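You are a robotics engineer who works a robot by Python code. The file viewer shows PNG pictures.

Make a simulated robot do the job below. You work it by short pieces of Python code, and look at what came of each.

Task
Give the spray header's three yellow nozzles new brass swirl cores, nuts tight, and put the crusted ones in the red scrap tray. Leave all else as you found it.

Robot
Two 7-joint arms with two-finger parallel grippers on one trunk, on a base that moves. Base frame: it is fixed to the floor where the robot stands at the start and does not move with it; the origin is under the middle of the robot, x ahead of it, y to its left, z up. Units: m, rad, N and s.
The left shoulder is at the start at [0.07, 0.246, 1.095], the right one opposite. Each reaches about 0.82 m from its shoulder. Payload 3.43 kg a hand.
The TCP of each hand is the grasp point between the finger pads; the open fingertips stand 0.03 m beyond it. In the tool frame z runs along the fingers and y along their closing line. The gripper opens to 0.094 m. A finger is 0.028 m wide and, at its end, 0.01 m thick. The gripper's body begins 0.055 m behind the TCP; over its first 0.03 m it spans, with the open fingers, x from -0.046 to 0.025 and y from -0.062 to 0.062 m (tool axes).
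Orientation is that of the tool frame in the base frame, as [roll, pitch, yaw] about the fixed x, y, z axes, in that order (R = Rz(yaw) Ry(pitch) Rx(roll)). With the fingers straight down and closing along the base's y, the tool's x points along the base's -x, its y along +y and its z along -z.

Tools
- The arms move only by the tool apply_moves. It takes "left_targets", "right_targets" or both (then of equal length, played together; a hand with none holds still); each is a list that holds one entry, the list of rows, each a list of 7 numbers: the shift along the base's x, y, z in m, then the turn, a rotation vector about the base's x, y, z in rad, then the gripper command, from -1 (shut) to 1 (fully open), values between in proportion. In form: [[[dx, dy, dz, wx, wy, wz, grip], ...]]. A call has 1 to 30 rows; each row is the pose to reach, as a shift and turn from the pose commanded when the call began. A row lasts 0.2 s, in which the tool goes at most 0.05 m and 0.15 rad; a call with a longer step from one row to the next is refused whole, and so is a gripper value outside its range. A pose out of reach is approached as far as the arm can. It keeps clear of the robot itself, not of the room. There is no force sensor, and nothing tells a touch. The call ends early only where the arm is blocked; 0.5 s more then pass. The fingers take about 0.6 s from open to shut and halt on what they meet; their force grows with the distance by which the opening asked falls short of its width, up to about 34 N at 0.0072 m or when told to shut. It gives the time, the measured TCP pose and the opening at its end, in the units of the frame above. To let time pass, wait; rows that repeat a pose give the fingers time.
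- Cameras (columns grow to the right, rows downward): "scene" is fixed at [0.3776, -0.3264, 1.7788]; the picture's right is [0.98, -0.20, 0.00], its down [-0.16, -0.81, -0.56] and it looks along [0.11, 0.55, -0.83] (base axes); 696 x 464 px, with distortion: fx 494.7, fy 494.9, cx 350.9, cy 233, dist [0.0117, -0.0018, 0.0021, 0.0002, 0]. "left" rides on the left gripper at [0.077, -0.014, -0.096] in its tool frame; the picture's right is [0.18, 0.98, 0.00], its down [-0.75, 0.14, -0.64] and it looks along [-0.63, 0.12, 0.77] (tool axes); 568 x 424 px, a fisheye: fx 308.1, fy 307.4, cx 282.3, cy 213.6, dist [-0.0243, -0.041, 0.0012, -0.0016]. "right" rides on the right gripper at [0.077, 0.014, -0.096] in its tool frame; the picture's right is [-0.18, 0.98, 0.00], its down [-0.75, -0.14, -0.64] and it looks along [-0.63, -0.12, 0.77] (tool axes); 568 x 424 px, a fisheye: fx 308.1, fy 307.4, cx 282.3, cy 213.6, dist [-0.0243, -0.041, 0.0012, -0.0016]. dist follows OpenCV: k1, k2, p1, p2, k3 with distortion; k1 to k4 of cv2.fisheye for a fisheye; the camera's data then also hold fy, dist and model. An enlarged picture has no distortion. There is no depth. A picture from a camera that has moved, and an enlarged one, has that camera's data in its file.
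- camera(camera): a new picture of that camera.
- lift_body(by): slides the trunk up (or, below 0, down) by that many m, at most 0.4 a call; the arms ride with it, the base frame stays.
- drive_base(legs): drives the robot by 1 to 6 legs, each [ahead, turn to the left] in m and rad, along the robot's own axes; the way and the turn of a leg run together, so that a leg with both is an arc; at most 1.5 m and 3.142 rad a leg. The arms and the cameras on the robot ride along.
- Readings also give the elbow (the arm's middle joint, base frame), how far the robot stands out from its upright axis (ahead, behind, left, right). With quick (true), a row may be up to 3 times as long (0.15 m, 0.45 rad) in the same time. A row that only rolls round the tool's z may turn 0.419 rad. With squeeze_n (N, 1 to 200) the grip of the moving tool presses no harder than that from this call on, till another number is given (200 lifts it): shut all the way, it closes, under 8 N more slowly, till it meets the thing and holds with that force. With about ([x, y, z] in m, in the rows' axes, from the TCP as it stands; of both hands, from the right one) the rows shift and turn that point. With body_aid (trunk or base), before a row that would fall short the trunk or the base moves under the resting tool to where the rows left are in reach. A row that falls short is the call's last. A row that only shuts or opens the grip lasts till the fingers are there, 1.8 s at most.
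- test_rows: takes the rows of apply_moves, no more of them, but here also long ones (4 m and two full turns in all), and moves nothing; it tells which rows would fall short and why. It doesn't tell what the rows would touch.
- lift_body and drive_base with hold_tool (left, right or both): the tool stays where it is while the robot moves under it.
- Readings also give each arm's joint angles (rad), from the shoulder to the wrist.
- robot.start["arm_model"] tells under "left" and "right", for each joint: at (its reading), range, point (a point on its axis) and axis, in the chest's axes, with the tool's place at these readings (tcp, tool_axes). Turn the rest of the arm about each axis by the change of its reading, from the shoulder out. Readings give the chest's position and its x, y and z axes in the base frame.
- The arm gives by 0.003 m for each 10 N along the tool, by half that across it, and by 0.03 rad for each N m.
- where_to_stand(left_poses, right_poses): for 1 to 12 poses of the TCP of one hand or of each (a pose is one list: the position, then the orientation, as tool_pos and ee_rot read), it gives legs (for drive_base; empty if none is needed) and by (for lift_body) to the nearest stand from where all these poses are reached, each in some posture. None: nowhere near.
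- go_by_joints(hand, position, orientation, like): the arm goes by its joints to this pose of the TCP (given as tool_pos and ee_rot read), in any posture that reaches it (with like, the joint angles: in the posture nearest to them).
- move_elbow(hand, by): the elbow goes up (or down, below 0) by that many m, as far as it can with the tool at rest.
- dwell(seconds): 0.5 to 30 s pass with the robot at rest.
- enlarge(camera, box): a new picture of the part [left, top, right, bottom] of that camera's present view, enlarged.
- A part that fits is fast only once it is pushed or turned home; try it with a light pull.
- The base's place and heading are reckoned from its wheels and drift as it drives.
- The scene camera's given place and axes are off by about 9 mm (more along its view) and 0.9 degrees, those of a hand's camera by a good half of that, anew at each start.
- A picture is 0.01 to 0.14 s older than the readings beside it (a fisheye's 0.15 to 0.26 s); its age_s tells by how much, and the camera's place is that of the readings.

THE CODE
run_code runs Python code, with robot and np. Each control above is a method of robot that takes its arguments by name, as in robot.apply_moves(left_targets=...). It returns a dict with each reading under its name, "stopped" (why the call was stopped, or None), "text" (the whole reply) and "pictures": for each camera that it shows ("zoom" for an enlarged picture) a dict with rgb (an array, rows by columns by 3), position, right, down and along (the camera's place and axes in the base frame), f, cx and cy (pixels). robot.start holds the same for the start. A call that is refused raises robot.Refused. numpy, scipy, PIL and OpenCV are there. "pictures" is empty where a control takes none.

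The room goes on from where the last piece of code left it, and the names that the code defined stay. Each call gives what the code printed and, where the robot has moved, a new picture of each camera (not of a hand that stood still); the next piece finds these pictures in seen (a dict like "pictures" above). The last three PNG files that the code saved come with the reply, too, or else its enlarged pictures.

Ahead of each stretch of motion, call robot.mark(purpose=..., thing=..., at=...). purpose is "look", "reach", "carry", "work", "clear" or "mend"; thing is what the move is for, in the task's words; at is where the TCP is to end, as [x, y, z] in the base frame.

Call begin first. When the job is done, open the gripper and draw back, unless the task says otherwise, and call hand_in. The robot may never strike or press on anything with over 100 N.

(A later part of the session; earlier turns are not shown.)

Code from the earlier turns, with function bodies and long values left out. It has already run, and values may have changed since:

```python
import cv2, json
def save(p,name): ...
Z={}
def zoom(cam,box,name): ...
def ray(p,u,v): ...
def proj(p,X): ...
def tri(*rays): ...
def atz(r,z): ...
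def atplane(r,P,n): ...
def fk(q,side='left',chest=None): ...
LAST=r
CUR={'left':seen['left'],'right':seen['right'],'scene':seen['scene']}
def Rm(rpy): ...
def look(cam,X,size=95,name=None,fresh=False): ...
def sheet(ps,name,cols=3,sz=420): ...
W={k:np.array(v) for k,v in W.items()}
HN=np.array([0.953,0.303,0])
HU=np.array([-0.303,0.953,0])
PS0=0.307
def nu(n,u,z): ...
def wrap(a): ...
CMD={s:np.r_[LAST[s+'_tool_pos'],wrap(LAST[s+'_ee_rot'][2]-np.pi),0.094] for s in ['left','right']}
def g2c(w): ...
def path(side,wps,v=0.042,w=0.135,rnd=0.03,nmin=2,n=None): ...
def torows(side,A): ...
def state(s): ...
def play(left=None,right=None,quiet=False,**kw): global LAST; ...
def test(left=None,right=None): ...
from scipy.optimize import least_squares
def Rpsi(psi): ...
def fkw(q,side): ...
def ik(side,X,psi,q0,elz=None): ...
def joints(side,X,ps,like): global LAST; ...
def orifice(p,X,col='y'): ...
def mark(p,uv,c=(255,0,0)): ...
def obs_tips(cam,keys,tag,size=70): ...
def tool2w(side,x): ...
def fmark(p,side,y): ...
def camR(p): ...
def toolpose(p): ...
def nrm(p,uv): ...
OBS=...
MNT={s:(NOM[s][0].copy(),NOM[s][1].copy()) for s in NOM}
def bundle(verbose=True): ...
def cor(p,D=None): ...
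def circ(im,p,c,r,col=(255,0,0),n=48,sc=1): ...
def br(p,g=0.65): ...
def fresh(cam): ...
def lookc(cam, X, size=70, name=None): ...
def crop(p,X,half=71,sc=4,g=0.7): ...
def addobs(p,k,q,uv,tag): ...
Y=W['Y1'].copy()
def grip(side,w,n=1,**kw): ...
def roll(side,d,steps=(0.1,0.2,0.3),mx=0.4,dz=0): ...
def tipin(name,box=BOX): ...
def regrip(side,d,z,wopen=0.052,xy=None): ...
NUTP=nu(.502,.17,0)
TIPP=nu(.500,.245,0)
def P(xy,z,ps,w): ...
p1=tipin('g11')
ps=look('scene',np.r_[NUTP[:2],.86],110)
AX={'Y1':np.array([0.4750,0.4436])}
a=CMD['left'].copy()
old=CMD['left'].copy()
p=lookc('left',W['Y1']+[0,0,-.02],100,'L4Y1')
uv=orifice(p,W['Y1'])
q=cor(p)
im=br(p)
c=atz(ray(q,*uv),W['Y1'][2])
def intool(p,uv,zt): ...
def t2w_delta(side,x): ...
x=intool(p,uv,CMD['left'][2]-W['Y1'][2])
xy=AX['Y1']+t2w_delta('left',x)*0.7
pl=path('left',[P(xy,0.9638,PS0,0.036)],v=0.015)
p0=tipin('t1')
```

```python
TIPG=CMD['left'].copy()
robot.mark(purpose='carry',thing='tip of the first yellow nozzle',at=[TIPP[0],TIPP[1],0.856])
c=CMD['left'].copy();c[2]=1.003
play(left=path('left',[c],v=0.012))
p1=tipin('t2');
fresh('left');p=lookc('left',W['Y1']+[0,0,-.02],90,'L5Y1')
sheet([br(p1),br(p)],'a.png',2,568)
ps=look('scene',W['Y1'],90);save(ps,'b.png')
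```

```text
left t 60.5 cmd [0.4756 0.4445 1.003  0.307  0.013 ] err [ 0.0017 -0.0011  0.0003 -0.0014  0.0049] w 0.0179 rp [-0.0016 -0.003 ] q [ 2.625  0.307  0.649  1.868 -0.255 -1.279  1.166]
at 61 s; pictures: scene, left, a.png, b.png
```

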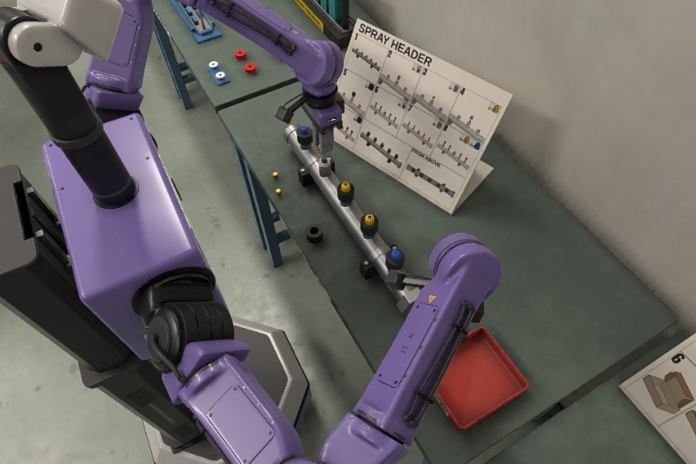

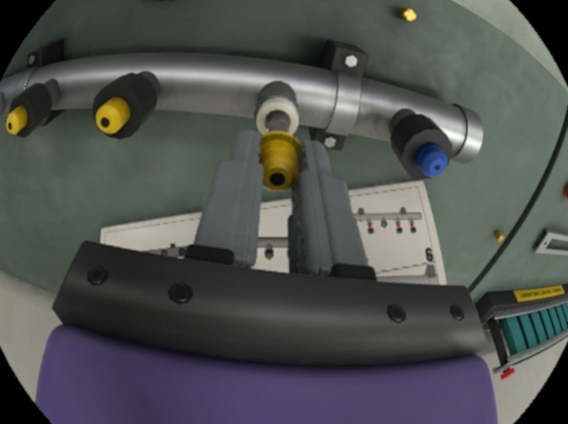

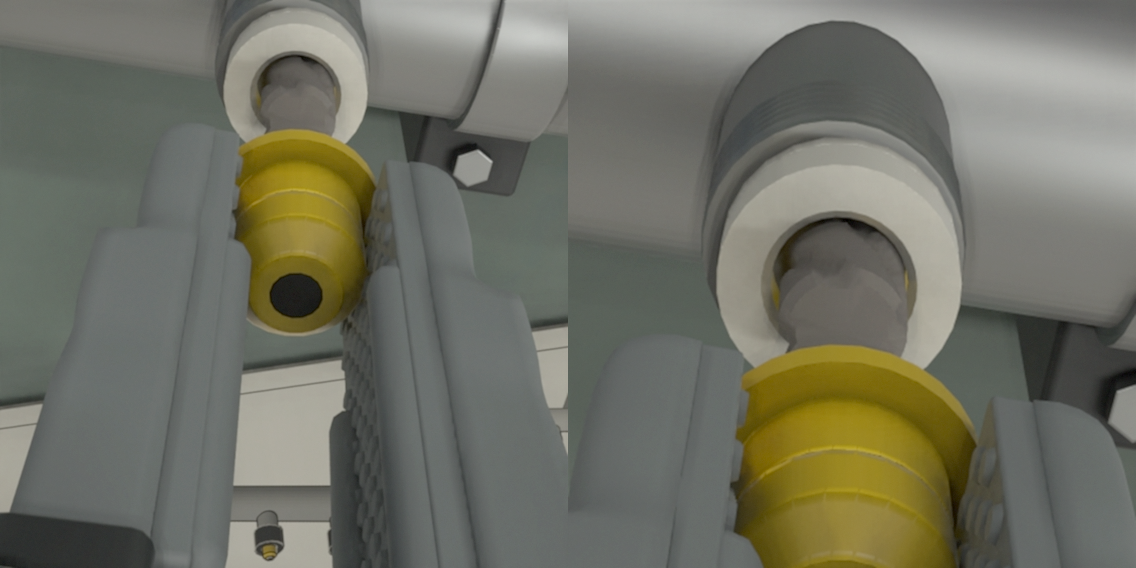

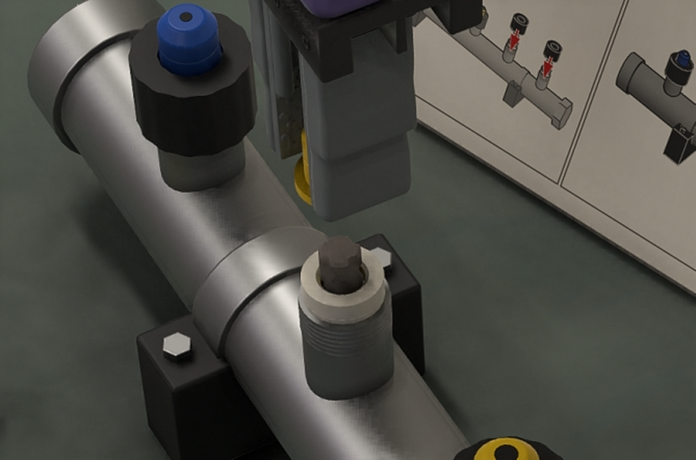

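```python
def fitcirc(p,pts,zt=None,r=None,x0=(0,0,0.06,0.01)):
    # circle square to the tool axis, in the tool frame; give its depth or its radius
    s=p['side'];o=MNT[s][0];ds=np.array([MNT[s][1]@np.r_[nrm(p,uv),1] for uv in pts])
    def f(x):
        z=x[2] if zt is None else zt;rr=x[3] if r is None else r
        Q=o+ds*((z-o[2])/ds[:,2])[:,None];return np.linalg.norm(Q[:,:2]-x[:2],axis=1)-rr
    s_=least_squares(f,np.array(x0,float),x_scale=1e-3);x=s_.x.copy()
    if zt is not None:x[2]=zt
    if r is not None:x[3]=r
    return x,float(np.sqrt(np.mean(s_.fun**2)))
p=Z['L5Y1']
zt=1.003-0.9289
print('outer top',fitcirc(p,[(718-568,290),(728-568,235),(770-568,183),(838-568,164),(905-568,182),(950-568,232),(961-568,290),(945-568,343),(738-568,345)],zt))
print('inner top',fitcirc(p,[(762-568,290),(775-568,248),(838-568,212),(900-568,243),(917-568,285),(907-568,325),(775-568,327)],zt))
Sc=seen['scene']
for n,uv in dict(frame=(337,49),frame2=(300,8),chan=(294,54),seam=(330,68),C=(310,86),back=(494,168)).items():
    X=atz(ray(Sc,*uv),0.826);print(n,X,round(X@HN,3),round(X@HU,3))
zoom('scene',[230,0,410,120],'a')
```

```text
outer top (array([ 0.0023, -0.0006,  0.0741,  0.0125]), 5.1443534553620486e-05)
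inner top (array([ 0.002 , -0.0006,  0.0741,  0.0079]), 6.896949607137178e-05)
frame [0.6004 0.9902 0.826 ] 0.872 0.762
frame2 [0.5194 1.233  0.826 ] 0.869 1.018
chan [0.4661 0.9921 0.826 ] 0.745 0.804
seam [0.563  0.9039 0.826 ] 0.81 0.691
C [0.4916 0.835  0.826 ] 0.721 0.647
back [0.903  0.4289 0.826 ] 0.991 0.135
at 61 s; pictures: a.png
```

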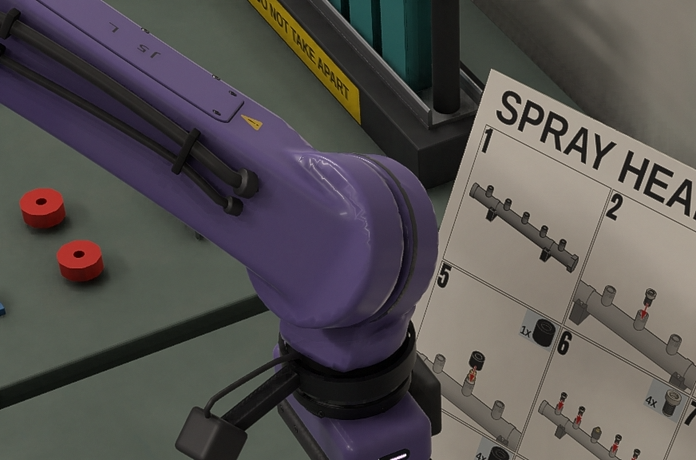

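```python
wt=0.013
pl=path('left',[P(TIPP,1.0,PS0,wt),P(TIPP,0.868,PS0,wt)],rnd=0.05)
pl=np.vstack([pl,P(TIPP,0.861,PS0,wt),P(TIPP,0.857,PS0,wt),P(TIPP,0.8552,PS0,wt)])
print(len(pl),test(left=pl))
play(left=pl)
p1=tipin('t3');print(toolpose(p1)[0],toolpose(p1)[2])
sheet([br(Z['t2']),br(p1)],'a.png',2,568)
```

```text
9 every row is in reach
left t 62.7 cmd [0.4023 0.385  0.8552 0.307  0.013 ] err [ 0.0002  0.0001  0.0016 -0.0014  0.0049] w 0.0179 rp [-0.0016 -0.003 ] q [ 2.51   0.047  0.593  2.166 -0.553 -0.668  1.29 ]
[0.4027 0.3843 0.8561] [ 0.0005 -0.0017 -0.0014]
at 63 s; pictures: scene, left, a.png
```

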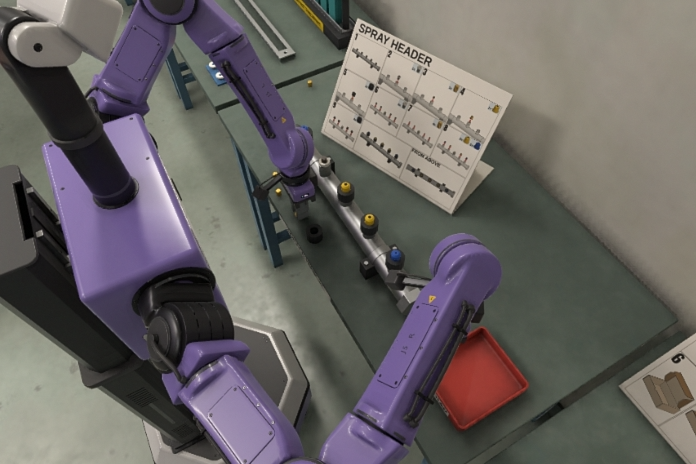

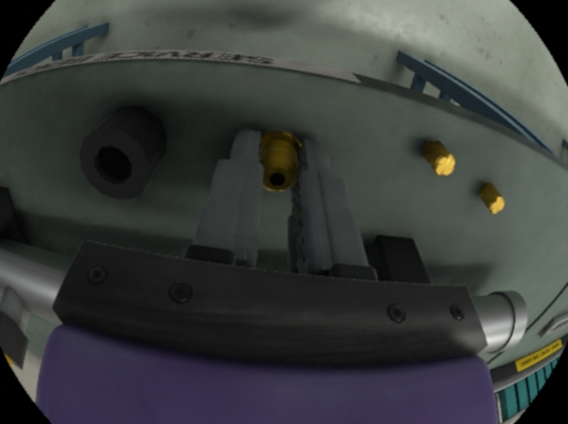

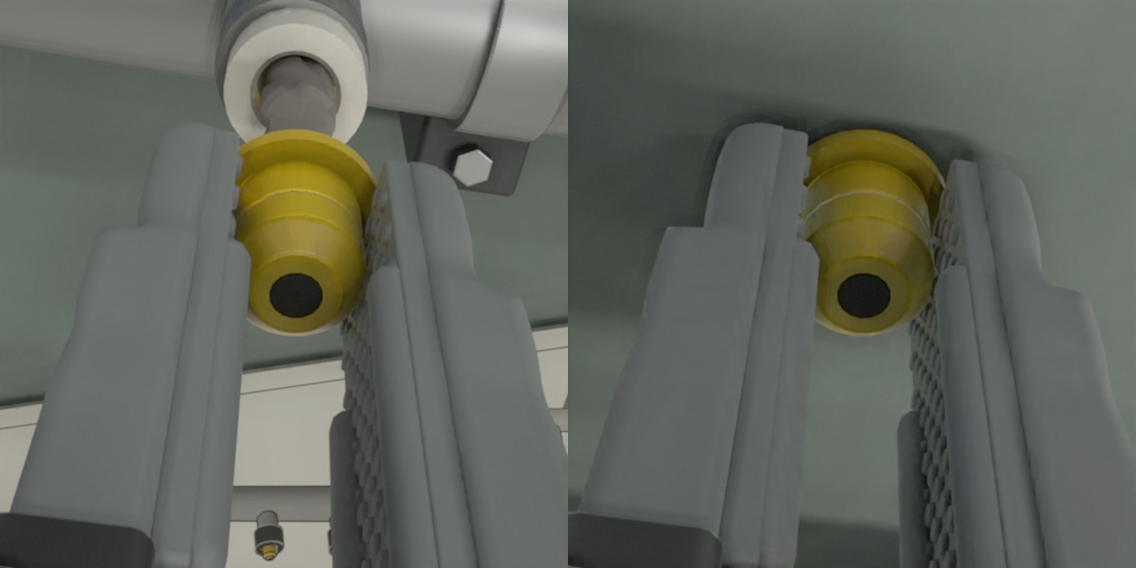

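```python
CMD['right'][:4]+=[0.002,-0.003,-0.0011,-0.003]
PR=CMD['right'][3]
def seq(side,*parts):
    # parts: arrays of rows, or (waypoints, kwargs) planned from the end of the part before
    old=CMD[side].copy();out=[]
    for x in parts:
        a=path(side,x[0],**x[1]) if isinstance(x,tuple) else np.atleast_2d(np.array(x,float))
        out.append(a);CMD[side]=a[-1].copy()
    CMD[side]=old;return np.vstack(out)
a=P(TIPP,0.8555,PS0,0.032)
pl=seq('left',[a,a],([P(TIPP,0.90,PS0,0.032),P(nu(.495,.30,0),0.99,PS0,.032),P(nu(.51,.46,0),1.0,PS0,.032),P(nu(.66,.635,0),.96,PS0,.032),P(W['C'],.92,PS0,.032),P(W['C'],.882,PS0,.032)],dict(rnd=0.05)))
n0=6
pr=seq('right',[CMD['right']]*n0,([P(nu(.56,.15,0),1.025,PR,.035),P(W['Y1'],1.015,PR,.032),P(W['Y1'],0.988,PR,.032)],dict(rnd=0.05)))
print(len(pl),len(pr),test(left=pl,right=pr))
```

```text
19 20 every row is in reach
at 63 s; pictures: scene
```

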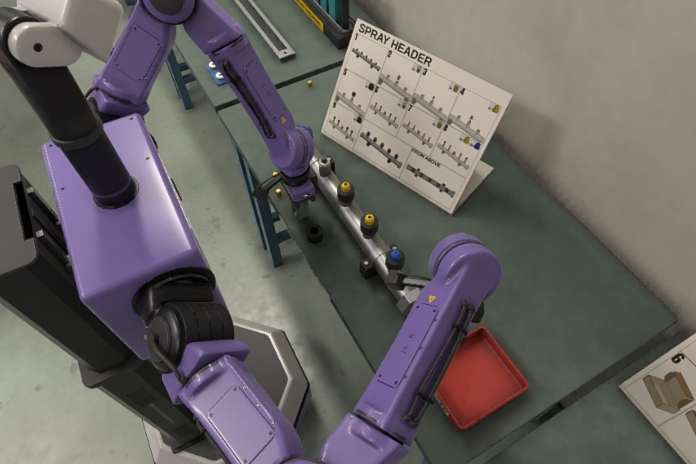

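```python
robot.mark(purpose='reach',thing='new brass swirl core (left hand) and crusted core (right hand)',at=[W['C'][0],W['C'][1],0.858])
play(left=pl,right=pr)
fresh('left');fresh('right')
pc=lookc('left',W['C']+[0,0,-.006],60,'L6C');po=lookc('right',W['Y1']+[0,0,-.02],80,'R6Y1')
q=cor(pc);im=br(pc);circ(im,q,W['C'],.006,n=24);circ(im,q,W['C']+[0,0,-.016],.006,(0,255,0),n=24);im=mark(im,proj(q,W['C']));print(proj(q,W['C']))
q=cor(po);im2=br(po,.8);circ(im2,q,W['Y1']+[0,0,-.022],.0125);circ(im2,q,W['Y1']+[0,0,-.010],.006,(0,255,0),n=24)
sheet([im,im2],'a.png',2,568);print(toolpose(pc)[2],toolpose(po)[2])
```

```text
left t 67.5 cmd [0.488  0.8377 0.882  0.307  0.032 ] err [-0.0018  0.0002 -0.0009 -0.0014 -0.0002] w 0.0318 rp [-0.0016 -0.003 ] q [ 1.979  0.916  0.787  1.117 -0.688 -1.541  0.492]
right t 67.5 cmd [ 0.475   0.4438  0.988  -0.303   0.032 ] err [-0.003   0.0021  0.0009  0.0004  0.0009] w 0.0329 rp [-0.0036 -0.005 ] q [ 1.929 -0.023  1.415  1.346  1.391  1.806 -1.772]
[285.2554 326.5016]
[ 0.0009 -0.0026  0.0002] [ 0.0003 -0.0016 -0.0022]
at 68 s; pictures: scene, right, left, a.png
```

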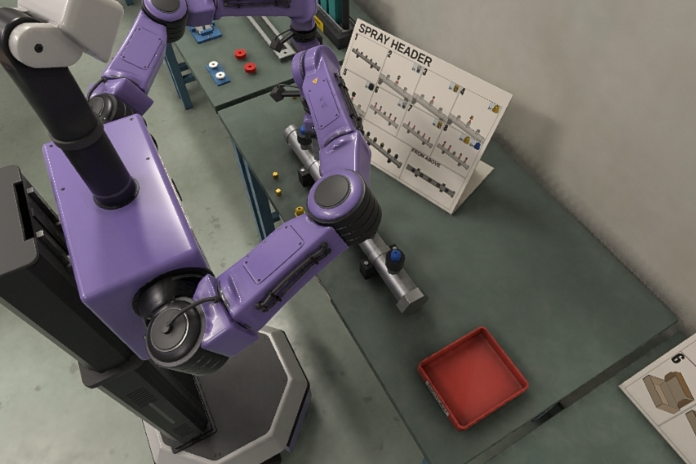

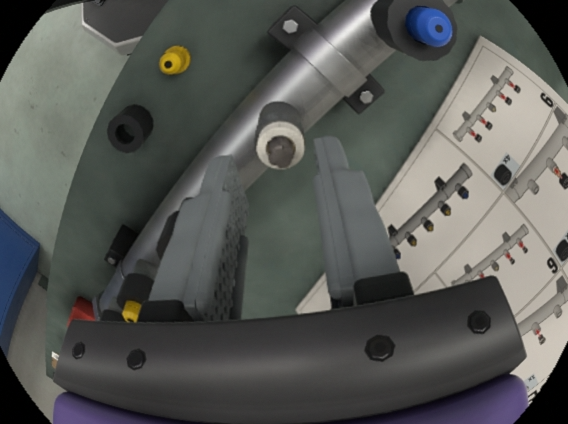

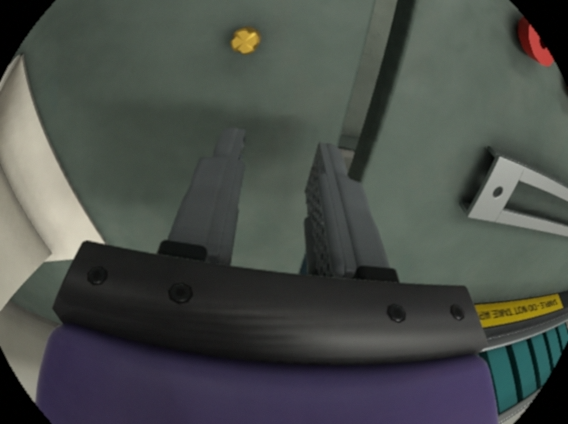

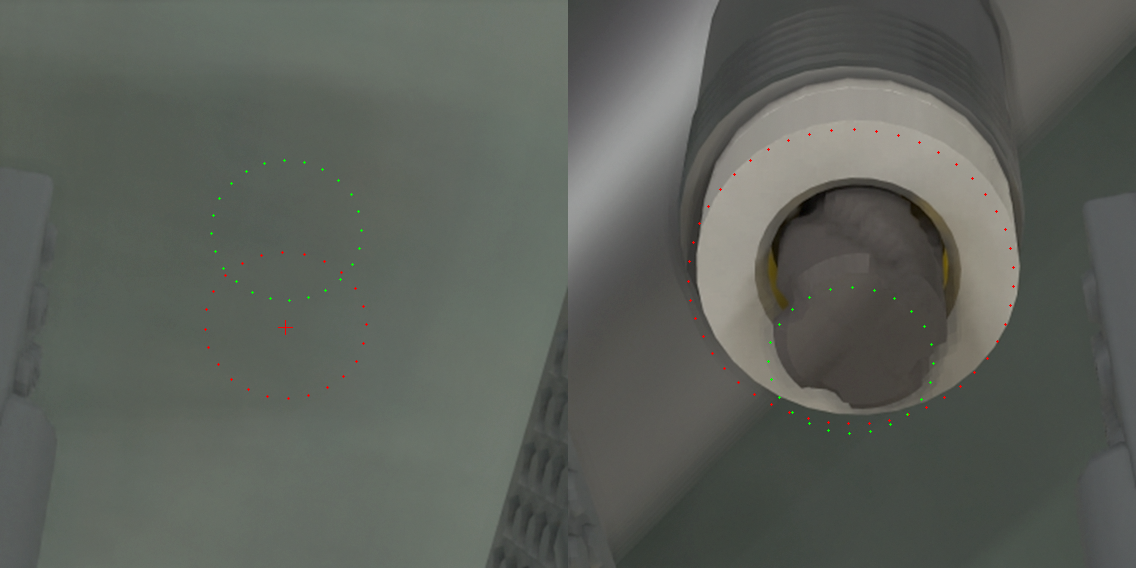

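```python
def full(cam):
    p=dict(CUR[cam]);p.update(side=cam,tp=np.array(LAST[cam+'_tool_pos']),tr=np.array(LAST[cam+'_ee_rot']));return cor(p)
fresh('left');q=full('left');print(q['position'],q['age_s'])
for n,uv,z in [('core',(245,40),.836),('chan',(485,185),.826),('cardBL',(21,55),.82),('red',(540,45),.83),('seam',(400,0),.82),('seam2',(355,180),.82)]:
    X=atz(ray(q,*uv),z);print(n,X,round(X@HN,3),round(X@HU,3))
save(CUR['left'],'a.png')
pz=robot.enlarge(camera='left',box=[200,0,290,90])['pictures']['zoom'];save(pz,'b.png')
zoom('scene',[230,30,380,130],'c')
print(LAST['text'])
```

```text
[0.4216 0.803  0.9782] 0.203
core [0.4438 0.7971 0.836 ] 0.664 0.625
chan [0.4398 0.979  0.826 ] 0.716 0.8
cardBL [0.4962 0.6369 0.82  ] 0.666 0.457
red [0.3234 0.9421 0.83  ] 0.594 0.8
seam [0.3835 0.8516 0.82  ] 0.624 0.695
seam2 [0.4905 0.8935 0.82  ] 0.738 0.703
time: 67.5
left_tool_pos: [0.4862, 0.8379, 0.8811]
left_ee_rot: [3.14, -0.003, -2.836]
left_gripper_width: 0.0318
left_joint angles: [1.979, 0.916, 0.787, 1.117, -0.688, -1.541, 0.492]
left_elbow: [0.1817, 0.7284, 1.1486]
right_tool_pos: [0.472, 0.4459, 0.9889]
right_ee_rot: [3.138, -0.005, 2.839]
right_gripper_width: 0.0329
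right_joint angles: [1.929, -0.023, 1.415, 1.346, 1.391, 1.806, -1.772]
right_elbow: [0.4669, 0.1113, 1.19]
left joints allow a turn about the tool's z of: [3.665, -3.142]
right joints allow a turn about the tool's z of: [5.411, -1.222]
trunk travel left (down, up): [-0.675, 0.165]
robot x, y, heading: [0.0784, 0.2106, 0.304]
stands out: [0.638, 0.272, 0.546, 0.309]
chest position: [0.0756, 0.2082, 1.094]
chest axes: [[0.9541, 0.2996, -0.0002], [-0.2996, 0.9541, 0.0], [0.0002, 0.0001, 1.0]]
at 68 s; pictures: a.png, b.png, c.png
```

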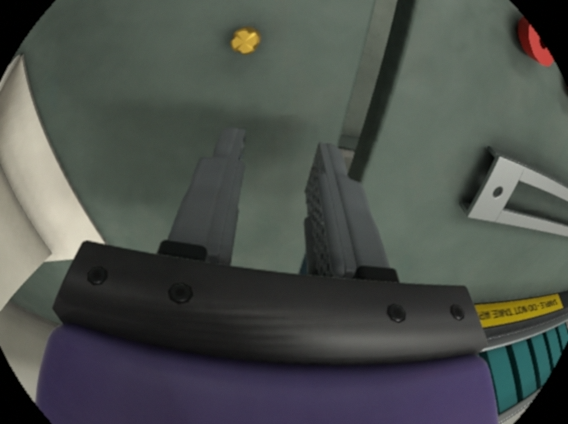

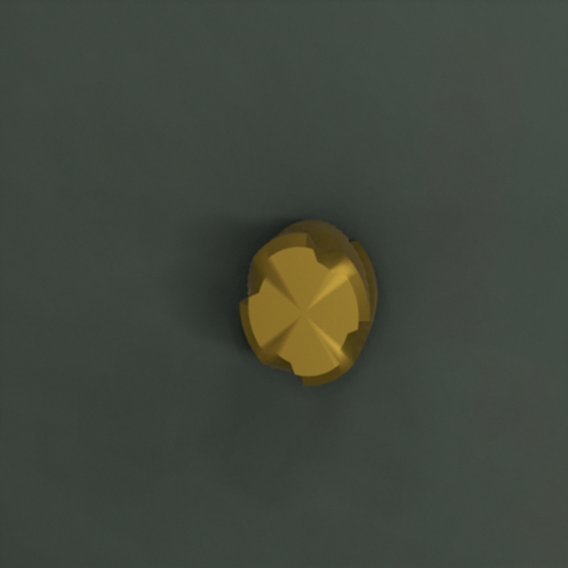

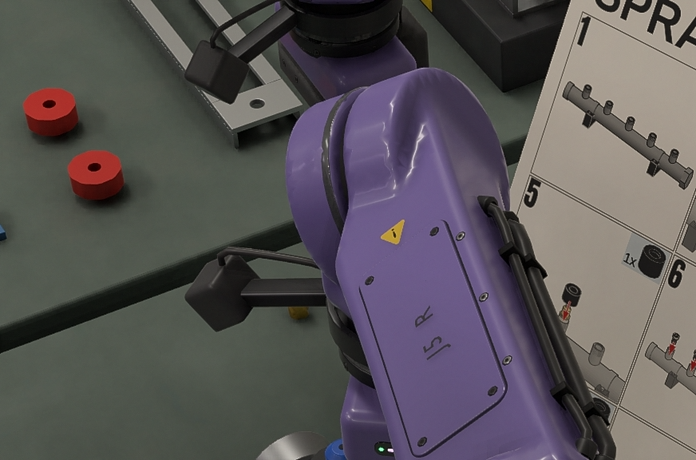

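```python
def tag(p,cam):
    p['side']=cam;p['tp']=np.array(LAST[cam+'_tool_pos']);p['tr']=np.array(LAST[cam+'_ee_rot']);return p
tag(pz,'left');x=intool(pz,(304,314),0.882-0.836);print(x*1000,CMD['left'][:2]+t2w_delta('left',x),atz(ray(cor(pz),304,314),.836))
def edge_white(p,c,rad,n=40,thr=None):
    # rays from c outward: outer edge of the white flange
    g=p['rgb'].astype(float).mean(2);return g
pts=[(697-568,265),(704-568,215),(740-568,163),(790-568,133),(850-568,121),(920-568,133),(975-568,170),(1008-568,215),(1018-568,265),(1005-568,328),(960-568,380),(905-568,407),(800-568,405),(745-568,372),(708-568,320)]
xo,e=fitcirc(po,pts,r=0.0125);print('flange',xo*1000,e)
print('at known z',fitcirc(po,pts,zt=0.988-0.9289)[0]*1000)
def tcirc(im,p,c,r,col=(255,0,0),n=36):
    s=p['side']
    for t in np.linspace(0,2*np.pi,n,endpoint=False):
        v=MNT[s][1].T@(np.array(c)+r*np.array([np.cos(t),np.sin(t),0])-MNT[s][0])
        cv2.circle(im,(int(round(p['cx']+p['f']*v[0]/v[2])),int(round(p['cy']+p['f']*v[1]/v[2]))),1,col,-1)
    return im
ims=[]
for h in [0.009,0.011]:
    im=br(po,.55);tcirc(im,po,xo[:3],.0125);tcirc(im,po,xo[:3]-[0,0,h],.0055,(0,255,0));tcirc(im,po,xo[:3]-[0,0,h-.001],.0063,(0,0,255));ims.append(im)
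sheet(ims,'a.png',2,568)
```

```text
[ 51.4448 -24.9993  46.    ] [0.4465 0.7983] [0.4448 0.7973 0.836 ]
flange [-3.4589 -0.193  60.1977 12.5   ] 8.36860935995864e-05
at known z [-2.8949 -0.0736 59.1    12.4041]
at 68 s; pictures: a.png
```

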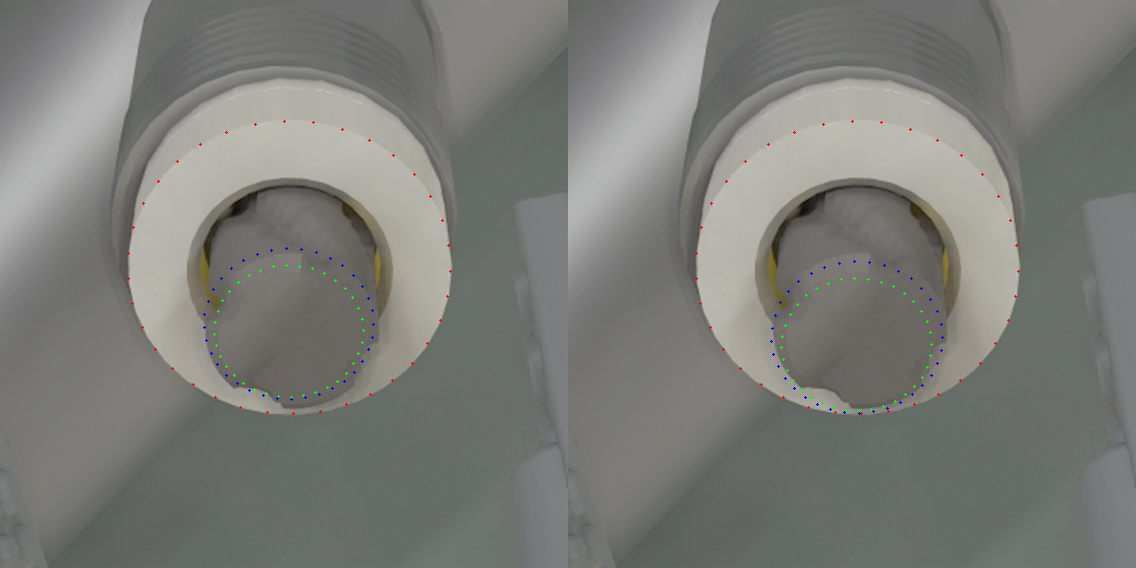

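```python
xyR=CMD['right'][:2]+t2w_delta('right',[-.0032,-.00015])
xyL=np.array([0.446,0.798])
pr=seq('right',([P(xyR,0.975,PR,.03),P(xyR,0.9605,PR,.03)],dict(v=0.012)),[P(xyR,0.9605,PR,.03),P(xyR,0.9605,PR,.008)])
pl=path('left',[P(xyL,0.880,PS0,.032)],n=4)
robot.mark(purpose='reach',thing='crusted core (right hand) and new brass swirl core (left hand)',at=[xyR[0],xyR[1],0.9605])
play(left=pl,right=pr)
fresh('left');fresh('right')
W['C']=np.array([0.4448,0.7973,0.836]);OBS=[o for o in OBS]  # the fit keeps the old place under its own name
OBS=[(o[0],'C0' if o[1]=='C' else o[1],o[2],o[3]) for o in OBS];W['C0']=np.array([.488,.8377,.8359])
pc=lookc('left',W['C']+[0,0,-.006],60,'L7C');po=lookc('right',W['Y1']+[0,0,-.015],90,'R7Y1')
sheet([br(pc,.8),br(po,.7)],'a.png',2,568)
```

```text
left t 69.8 cmd [0.446 0.798 0.88  0.307 0.032] err [ 0.0002 -0.0009 -0.0009 -0.0014 -0.0002] w 0.0318 rp [-0.0016 -0.003 ] q [ 2.159  1.08   0.693  1.463 -0.815 -1.513  0.656]
right t 69.8 cmd [ 0.478   0.4427  0.9605 -0.303   0.008 ] err [-0.0022  0.0022 -0.0002  0.0004  0.004 ] w 0.012 rp [-0.0016 -0.003 ] q [ 1.88  -0.021  1.391  1.356  1.372  1.759 -1.747]
at 70 s; pictures: scene, right, left, a.png
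```

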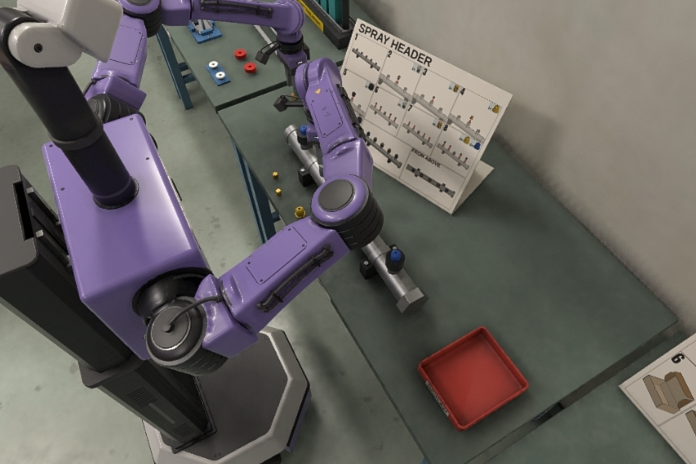

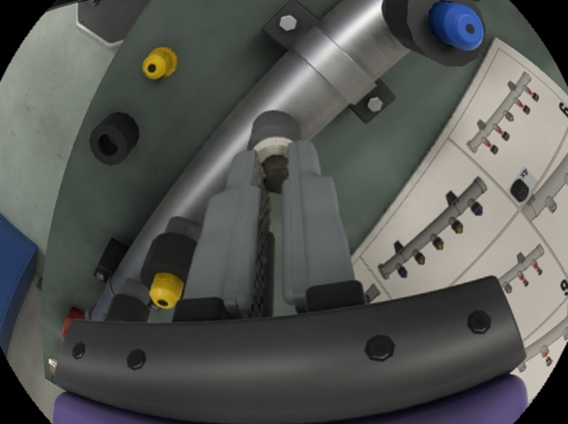

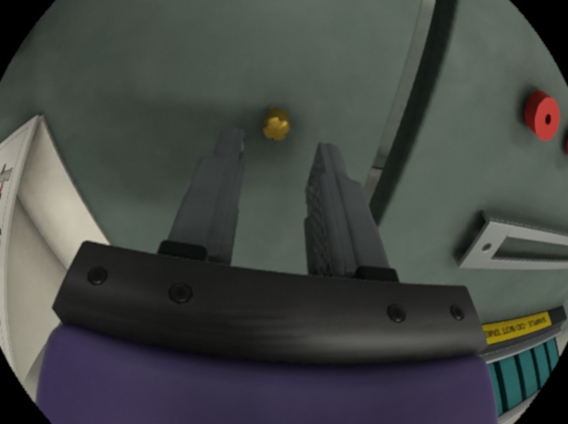

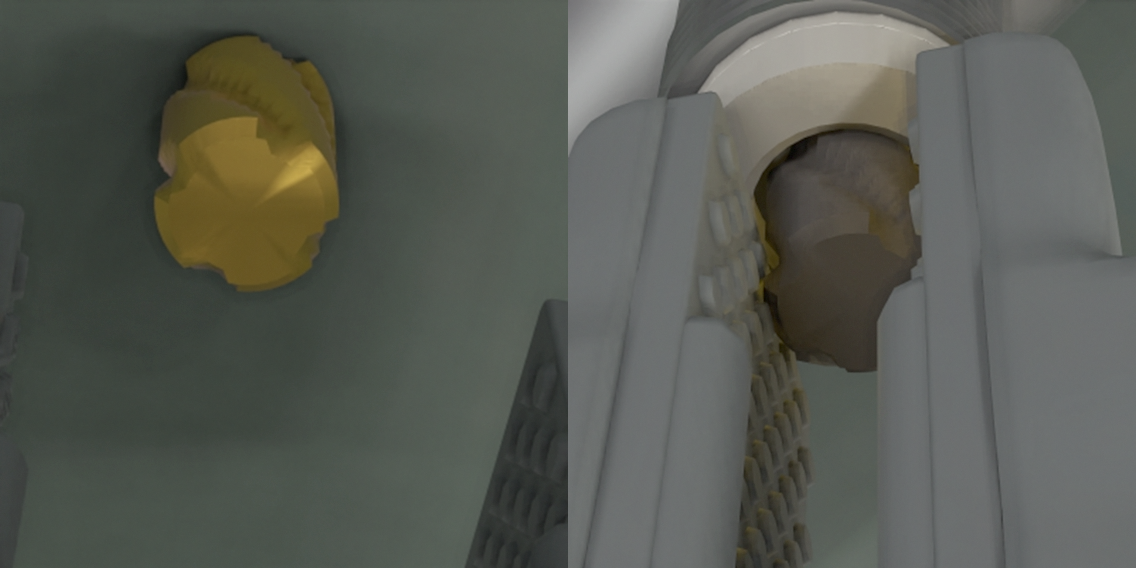

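```python
x=intool(pc,(246,208),0.0435);print(x*1000,t2w_delta('left',x)*1000)
xyL=CMD['left'][:2]+t2w_delta('left',x-[0,0.0002,0])
pl=seq('left',([P(xyL,0.870,PS0,.028),P(xyL,0.8583,PS0,.028)],dict(v=0.008,rnd=0.005)),[P(xyL,0.8583,PS0,.028),P(xyL,0.8583,PS0,.008)])
pr=path('right',[P(xyR,0.995,PR,.008)],n=len(pl)-1)
robot.mark(purpose='carry',thing='crusted core out of the nozzle (right hand), new brass swirl core gripped (left hand)',at=[xyR[0],xyR[1],0.995])
play(left=pl,right=pr)
fresh('left');fresh('right')
CB=[235,105,320,190]
def fixed(cam,box,name):
    p=tag(robot.enlarge(camera=cam,box=box)['pictures']['zoom'],cam);Z[name]=p;return p
pc=fixed('left',CB,'c1');po=lookc('right',W['Y1']+[0,0,-.01],110,'R8Y1')
sheet([br(pc,.7),br(po,.7)],'a.png',2,568)
```

```text
[10.3143 -2.3985 43.5   ] [-9.1072 -5.4034]
left t 72.9 cmd [0.437  0.7924 0.8583 0.307  0.008 ] err [ 0.0008  0.0003  0.0014 -0.0014  0.0038] w 0.0118 rp [ 0.0006 -0.005 ] q [ 2.145  1.103  0.67   1.503 -0.862 -1.454  0.654]
right t 72.9 cmd [ 0.478   0.4427  0.995  -0.303   0.008 ] err [-0.0014  0.0012  0.0003 -0.0006  0.004 ] w 0.012 rp [ 0.0006 -0.003 ] q [ 1.943 -0.023  1.414  1.325  1.4    1.826 -1.801]
at 73 s; pictures: scene, right, left, a.png
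```

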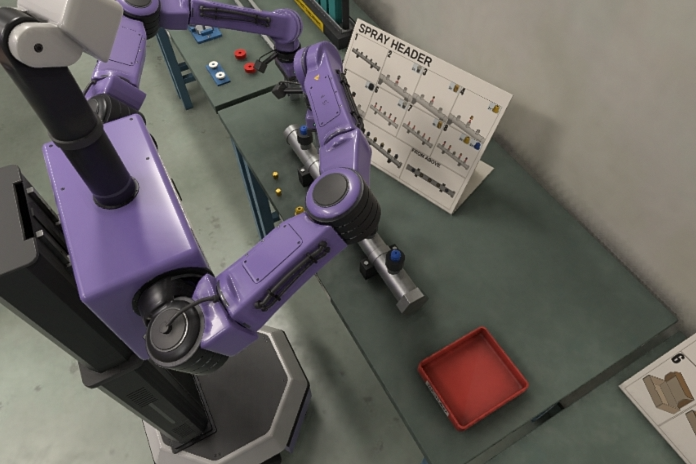

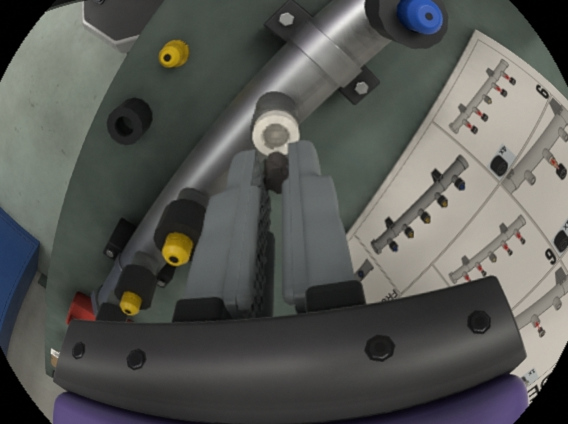

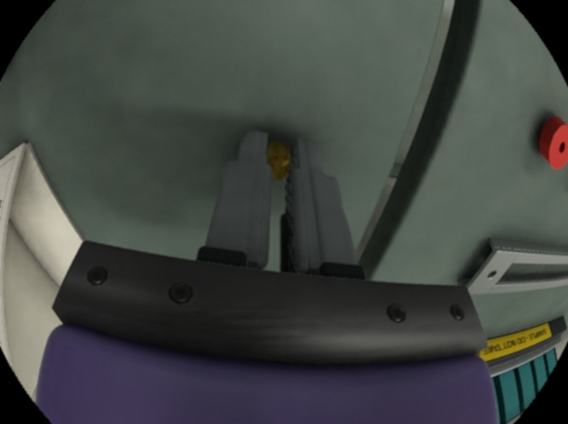

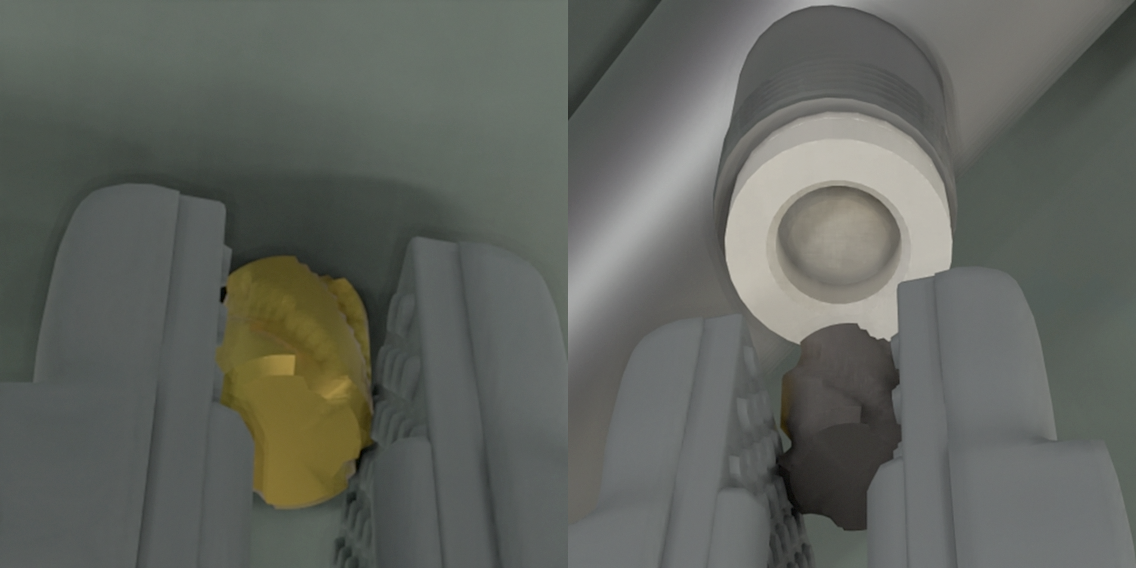

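```python
TR=np.array([0.668,-0.066]);wc=0.008
pr=seq('right',([P(nu(.59,.22,0),1.012,PR,wc),P(nu(.60,-.12,0),1.01,PR,wc),P(TR,0.97,PR,wc),P(TR,0.885,PR,wc)],dict(rnd=0.06)))
xy=np.array([0.4750,0.4440])
pl=seq('left',([P(xyL,0.90,PS0,wc),P(nu(.63,.58,0),0.99,PS0,wc),P(nu(.595,.45,0),1.012,PS0,wc),P(xy,1.012,PS0,wc),P(xy,0.985,PS0,wc)],dict(rnd=0.04,n=len(pr))))
print(len(pl),len(pr),test(left=pl,right=pr))
robot.mark(purpose='carry',thing='crusted core to the red scrap tray (right hand), new brass swirl core to the nozzle (left hand)',at=[TR[0],TR[1],0.865])
play(left=pl,right=pr)
fresh('left');fresh('right')
pc=fixed('left',[225,85,330,190],'c2')
sheet([br(pc,.7)],'a.png',1,1136)
```

```text
16 16 every row is in reach
left t 76.7 cmd [0.475 0.444 0.985 0.307 0.008] err [-0.001   0.0005  0.0007 -0.0014  0.0038] w 0.0118 rp [ 0.0006 -0.003 ] q [ 2.363  0.522  0.925  1.888 -0.532 -1.471  1.461]
right t 76.7 cmd [ 0.668 -0.066  0.885 -0.303  0.008] err [-0.0037  0.0026  0.001  -0.0016  0.0035] w 0.0115 rp [-0.0026  0.002 ] q [ 2.051  1.332  0.969  1.723  1.141  1.705 -2.702]
at 77 s; pictures: scene, right, left, a.png
```

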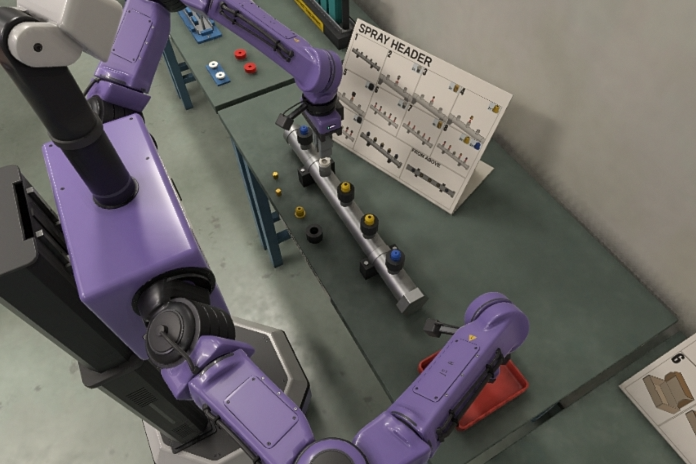

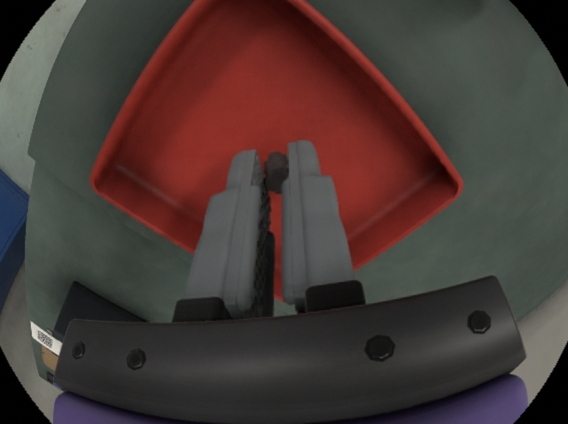

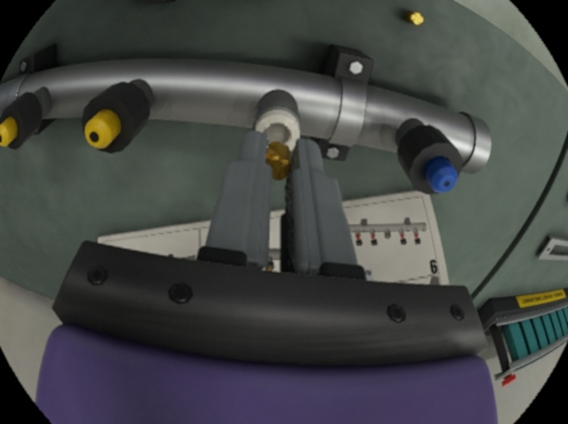

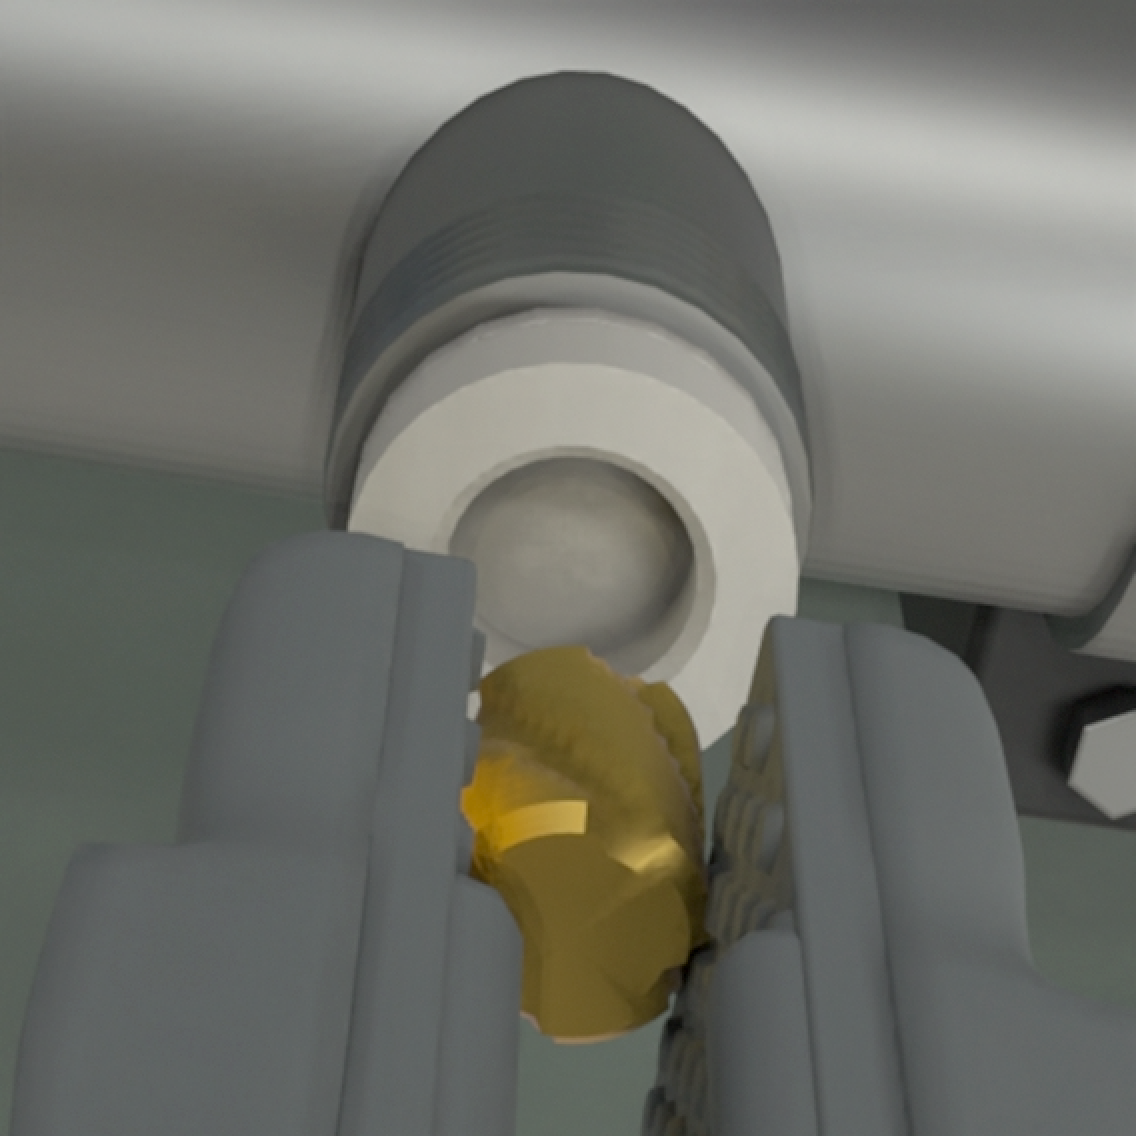

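```python
h=lambda L:[((a+.5)/2-.5,(b+.5)/2-.5) for a,b in L]
outer=h([(352,520),(385,460),(440,405),(510,372),(585,362),(660,378),(725,420),(775,480),(797,550),(797,605),(735,722)])
inner=h([(437,540),(455,495),(510,457),(570,446),(630,457),(685,500),(712,560),(712,610),(680,668)])
zt=0.9853-0.9289
for n,pts in [('outer',outer),('inner',inner)]: print(n,fitcirc(pc,pts,zt=zt)[0]*1000)
print('outer r',fitcirc(pc,outer,r=.0125)[0]*1000)
top=h([(505,850),(545,836),(585,833),(680,890),(690,925),(690,950),(555,1040),(600,1038),(650,1020)])
bot=h([(490,678),(540,652),(585,646),(668,683),(692,718)])
xt,e=fitcirc(pc,top,zt=.0226,x0=(0,0,0,.005));print('top',xt*1000,e)
xb,e=fitcirc(pc,bot,zt=.0378,r=.00625,x0=(0,0,0,.005));print('bot',xb*1000,e)
im=br(pc,.7);tcirc(im,pc,xt[:3],xt[3]);tcirc(im,pc,xt[:3]+[0,0,.0008],.00625,(0,0,255));tcirc(im,pc,xt[:3]+[0,0,.0152],.00625,(0,255,0));sheet([im],'a.png',1,1136)
```

```text
outer [ 1.3135 -0.3359 56.4    12.2526]
inner [ 1.337  -0.4655 56.4     7.7875]
outer r [-0.1161 -0.0944 59.4799 12.5   ]
top [-0.2816  0.1275 22.6     5.582 ] 6.131654677281806e-05
bot [ 0.6296  0.0859 37.8     6.25  ] 3.6580672822480203e-05
at 77 s; pictures: a.png
```

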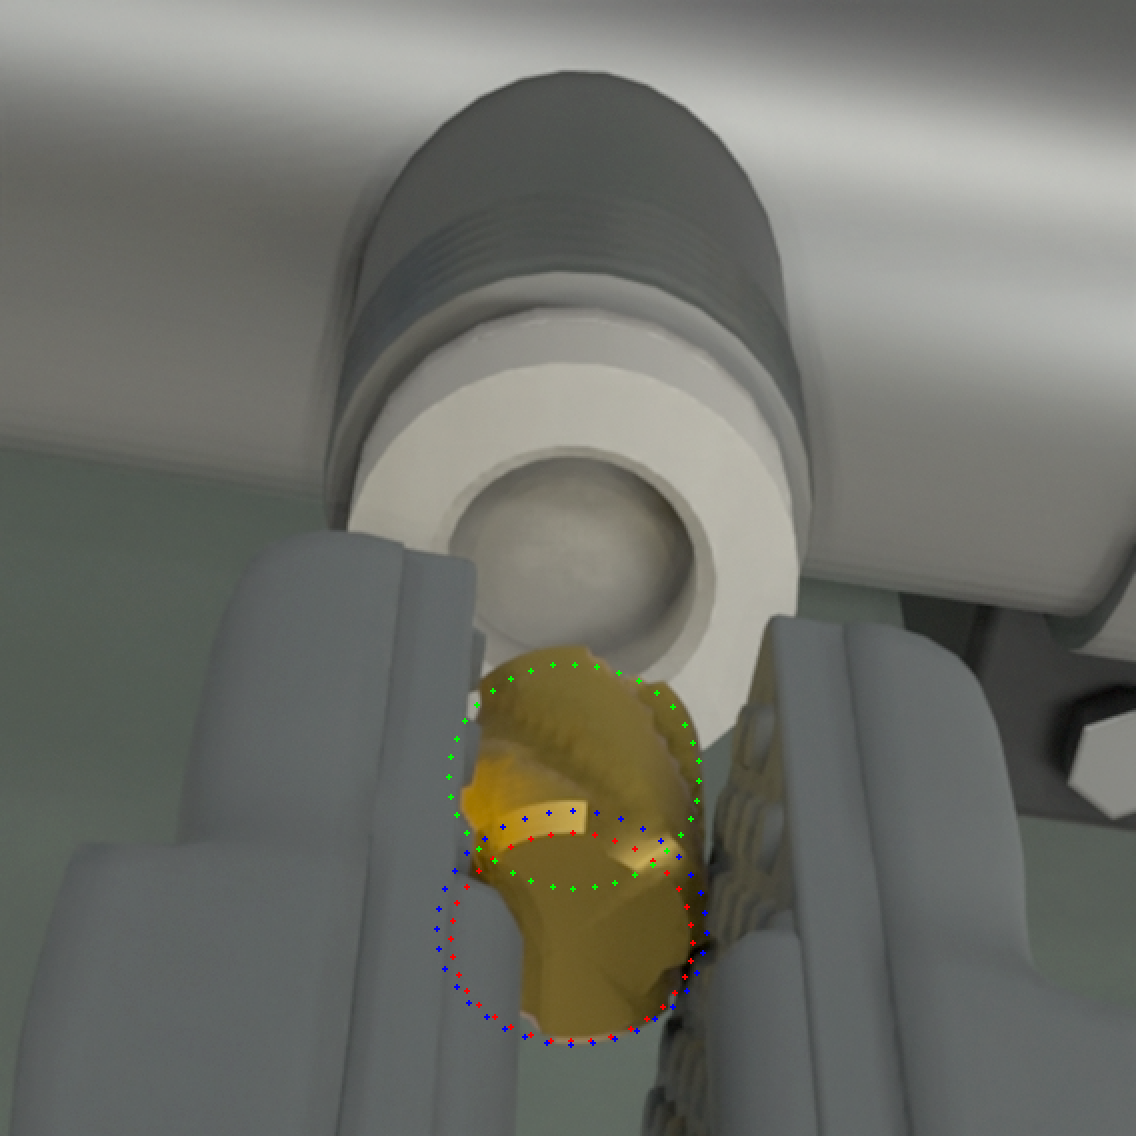

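```python
xy=CMD['left'][:2]+t2w_delta('left',[.0012,-.0005])
pl=seq('left',([P(xy,0.978,PS0,wc),P(xy,0.9695,PS0,wc)],dict(n=4,rnd=0.003)))
pr=seq('right',([P(TR,0.862,PR,wc)],dict(n=3)),[P(TR,0.862,PR,wc),P(TR,0.862,PR,.03),P(TR,0.862,PR,.03)])
robot.mark(purpose='carry',thing='new brass swirl core into the nozzle (left hand), crusted core into the red scrap tray (right hand)',at=[xy[0],xy[1],0.961])
play(left=pl,right=pr)
pc=fixed('left',[225,85,330,190],'c3')
sheet([br(pc,.7)],'a.png',1,1136);print(toolpose(pc)[0])
```

```text
left t 78.2 cmd [0.474  0.4432 0.9695 0.307  0.008 ] err [-0.0009  0.0004  0.0004 -0.0034  0.0038] w 0.0118 rp [-0.0006 -0.004 ] q [ 2.344  0.517  0.906  1.908 -0.572 -1.426  1.457]
right t 78.2 cmd [ 0.668 -0.066  0.862 -0.303  0.03 ] err [-0.0033  0.0011  0.0006 -0.0016 -0.0005] w 0.0295 rp [-0.0006  0.    ] q [ 2.005  1.323  0.955  1.71   1.161  1.632 -2.674]
[0.4741 0.4423 0.9702]
at 78 s; pictures: scene, right, left, a.png
```

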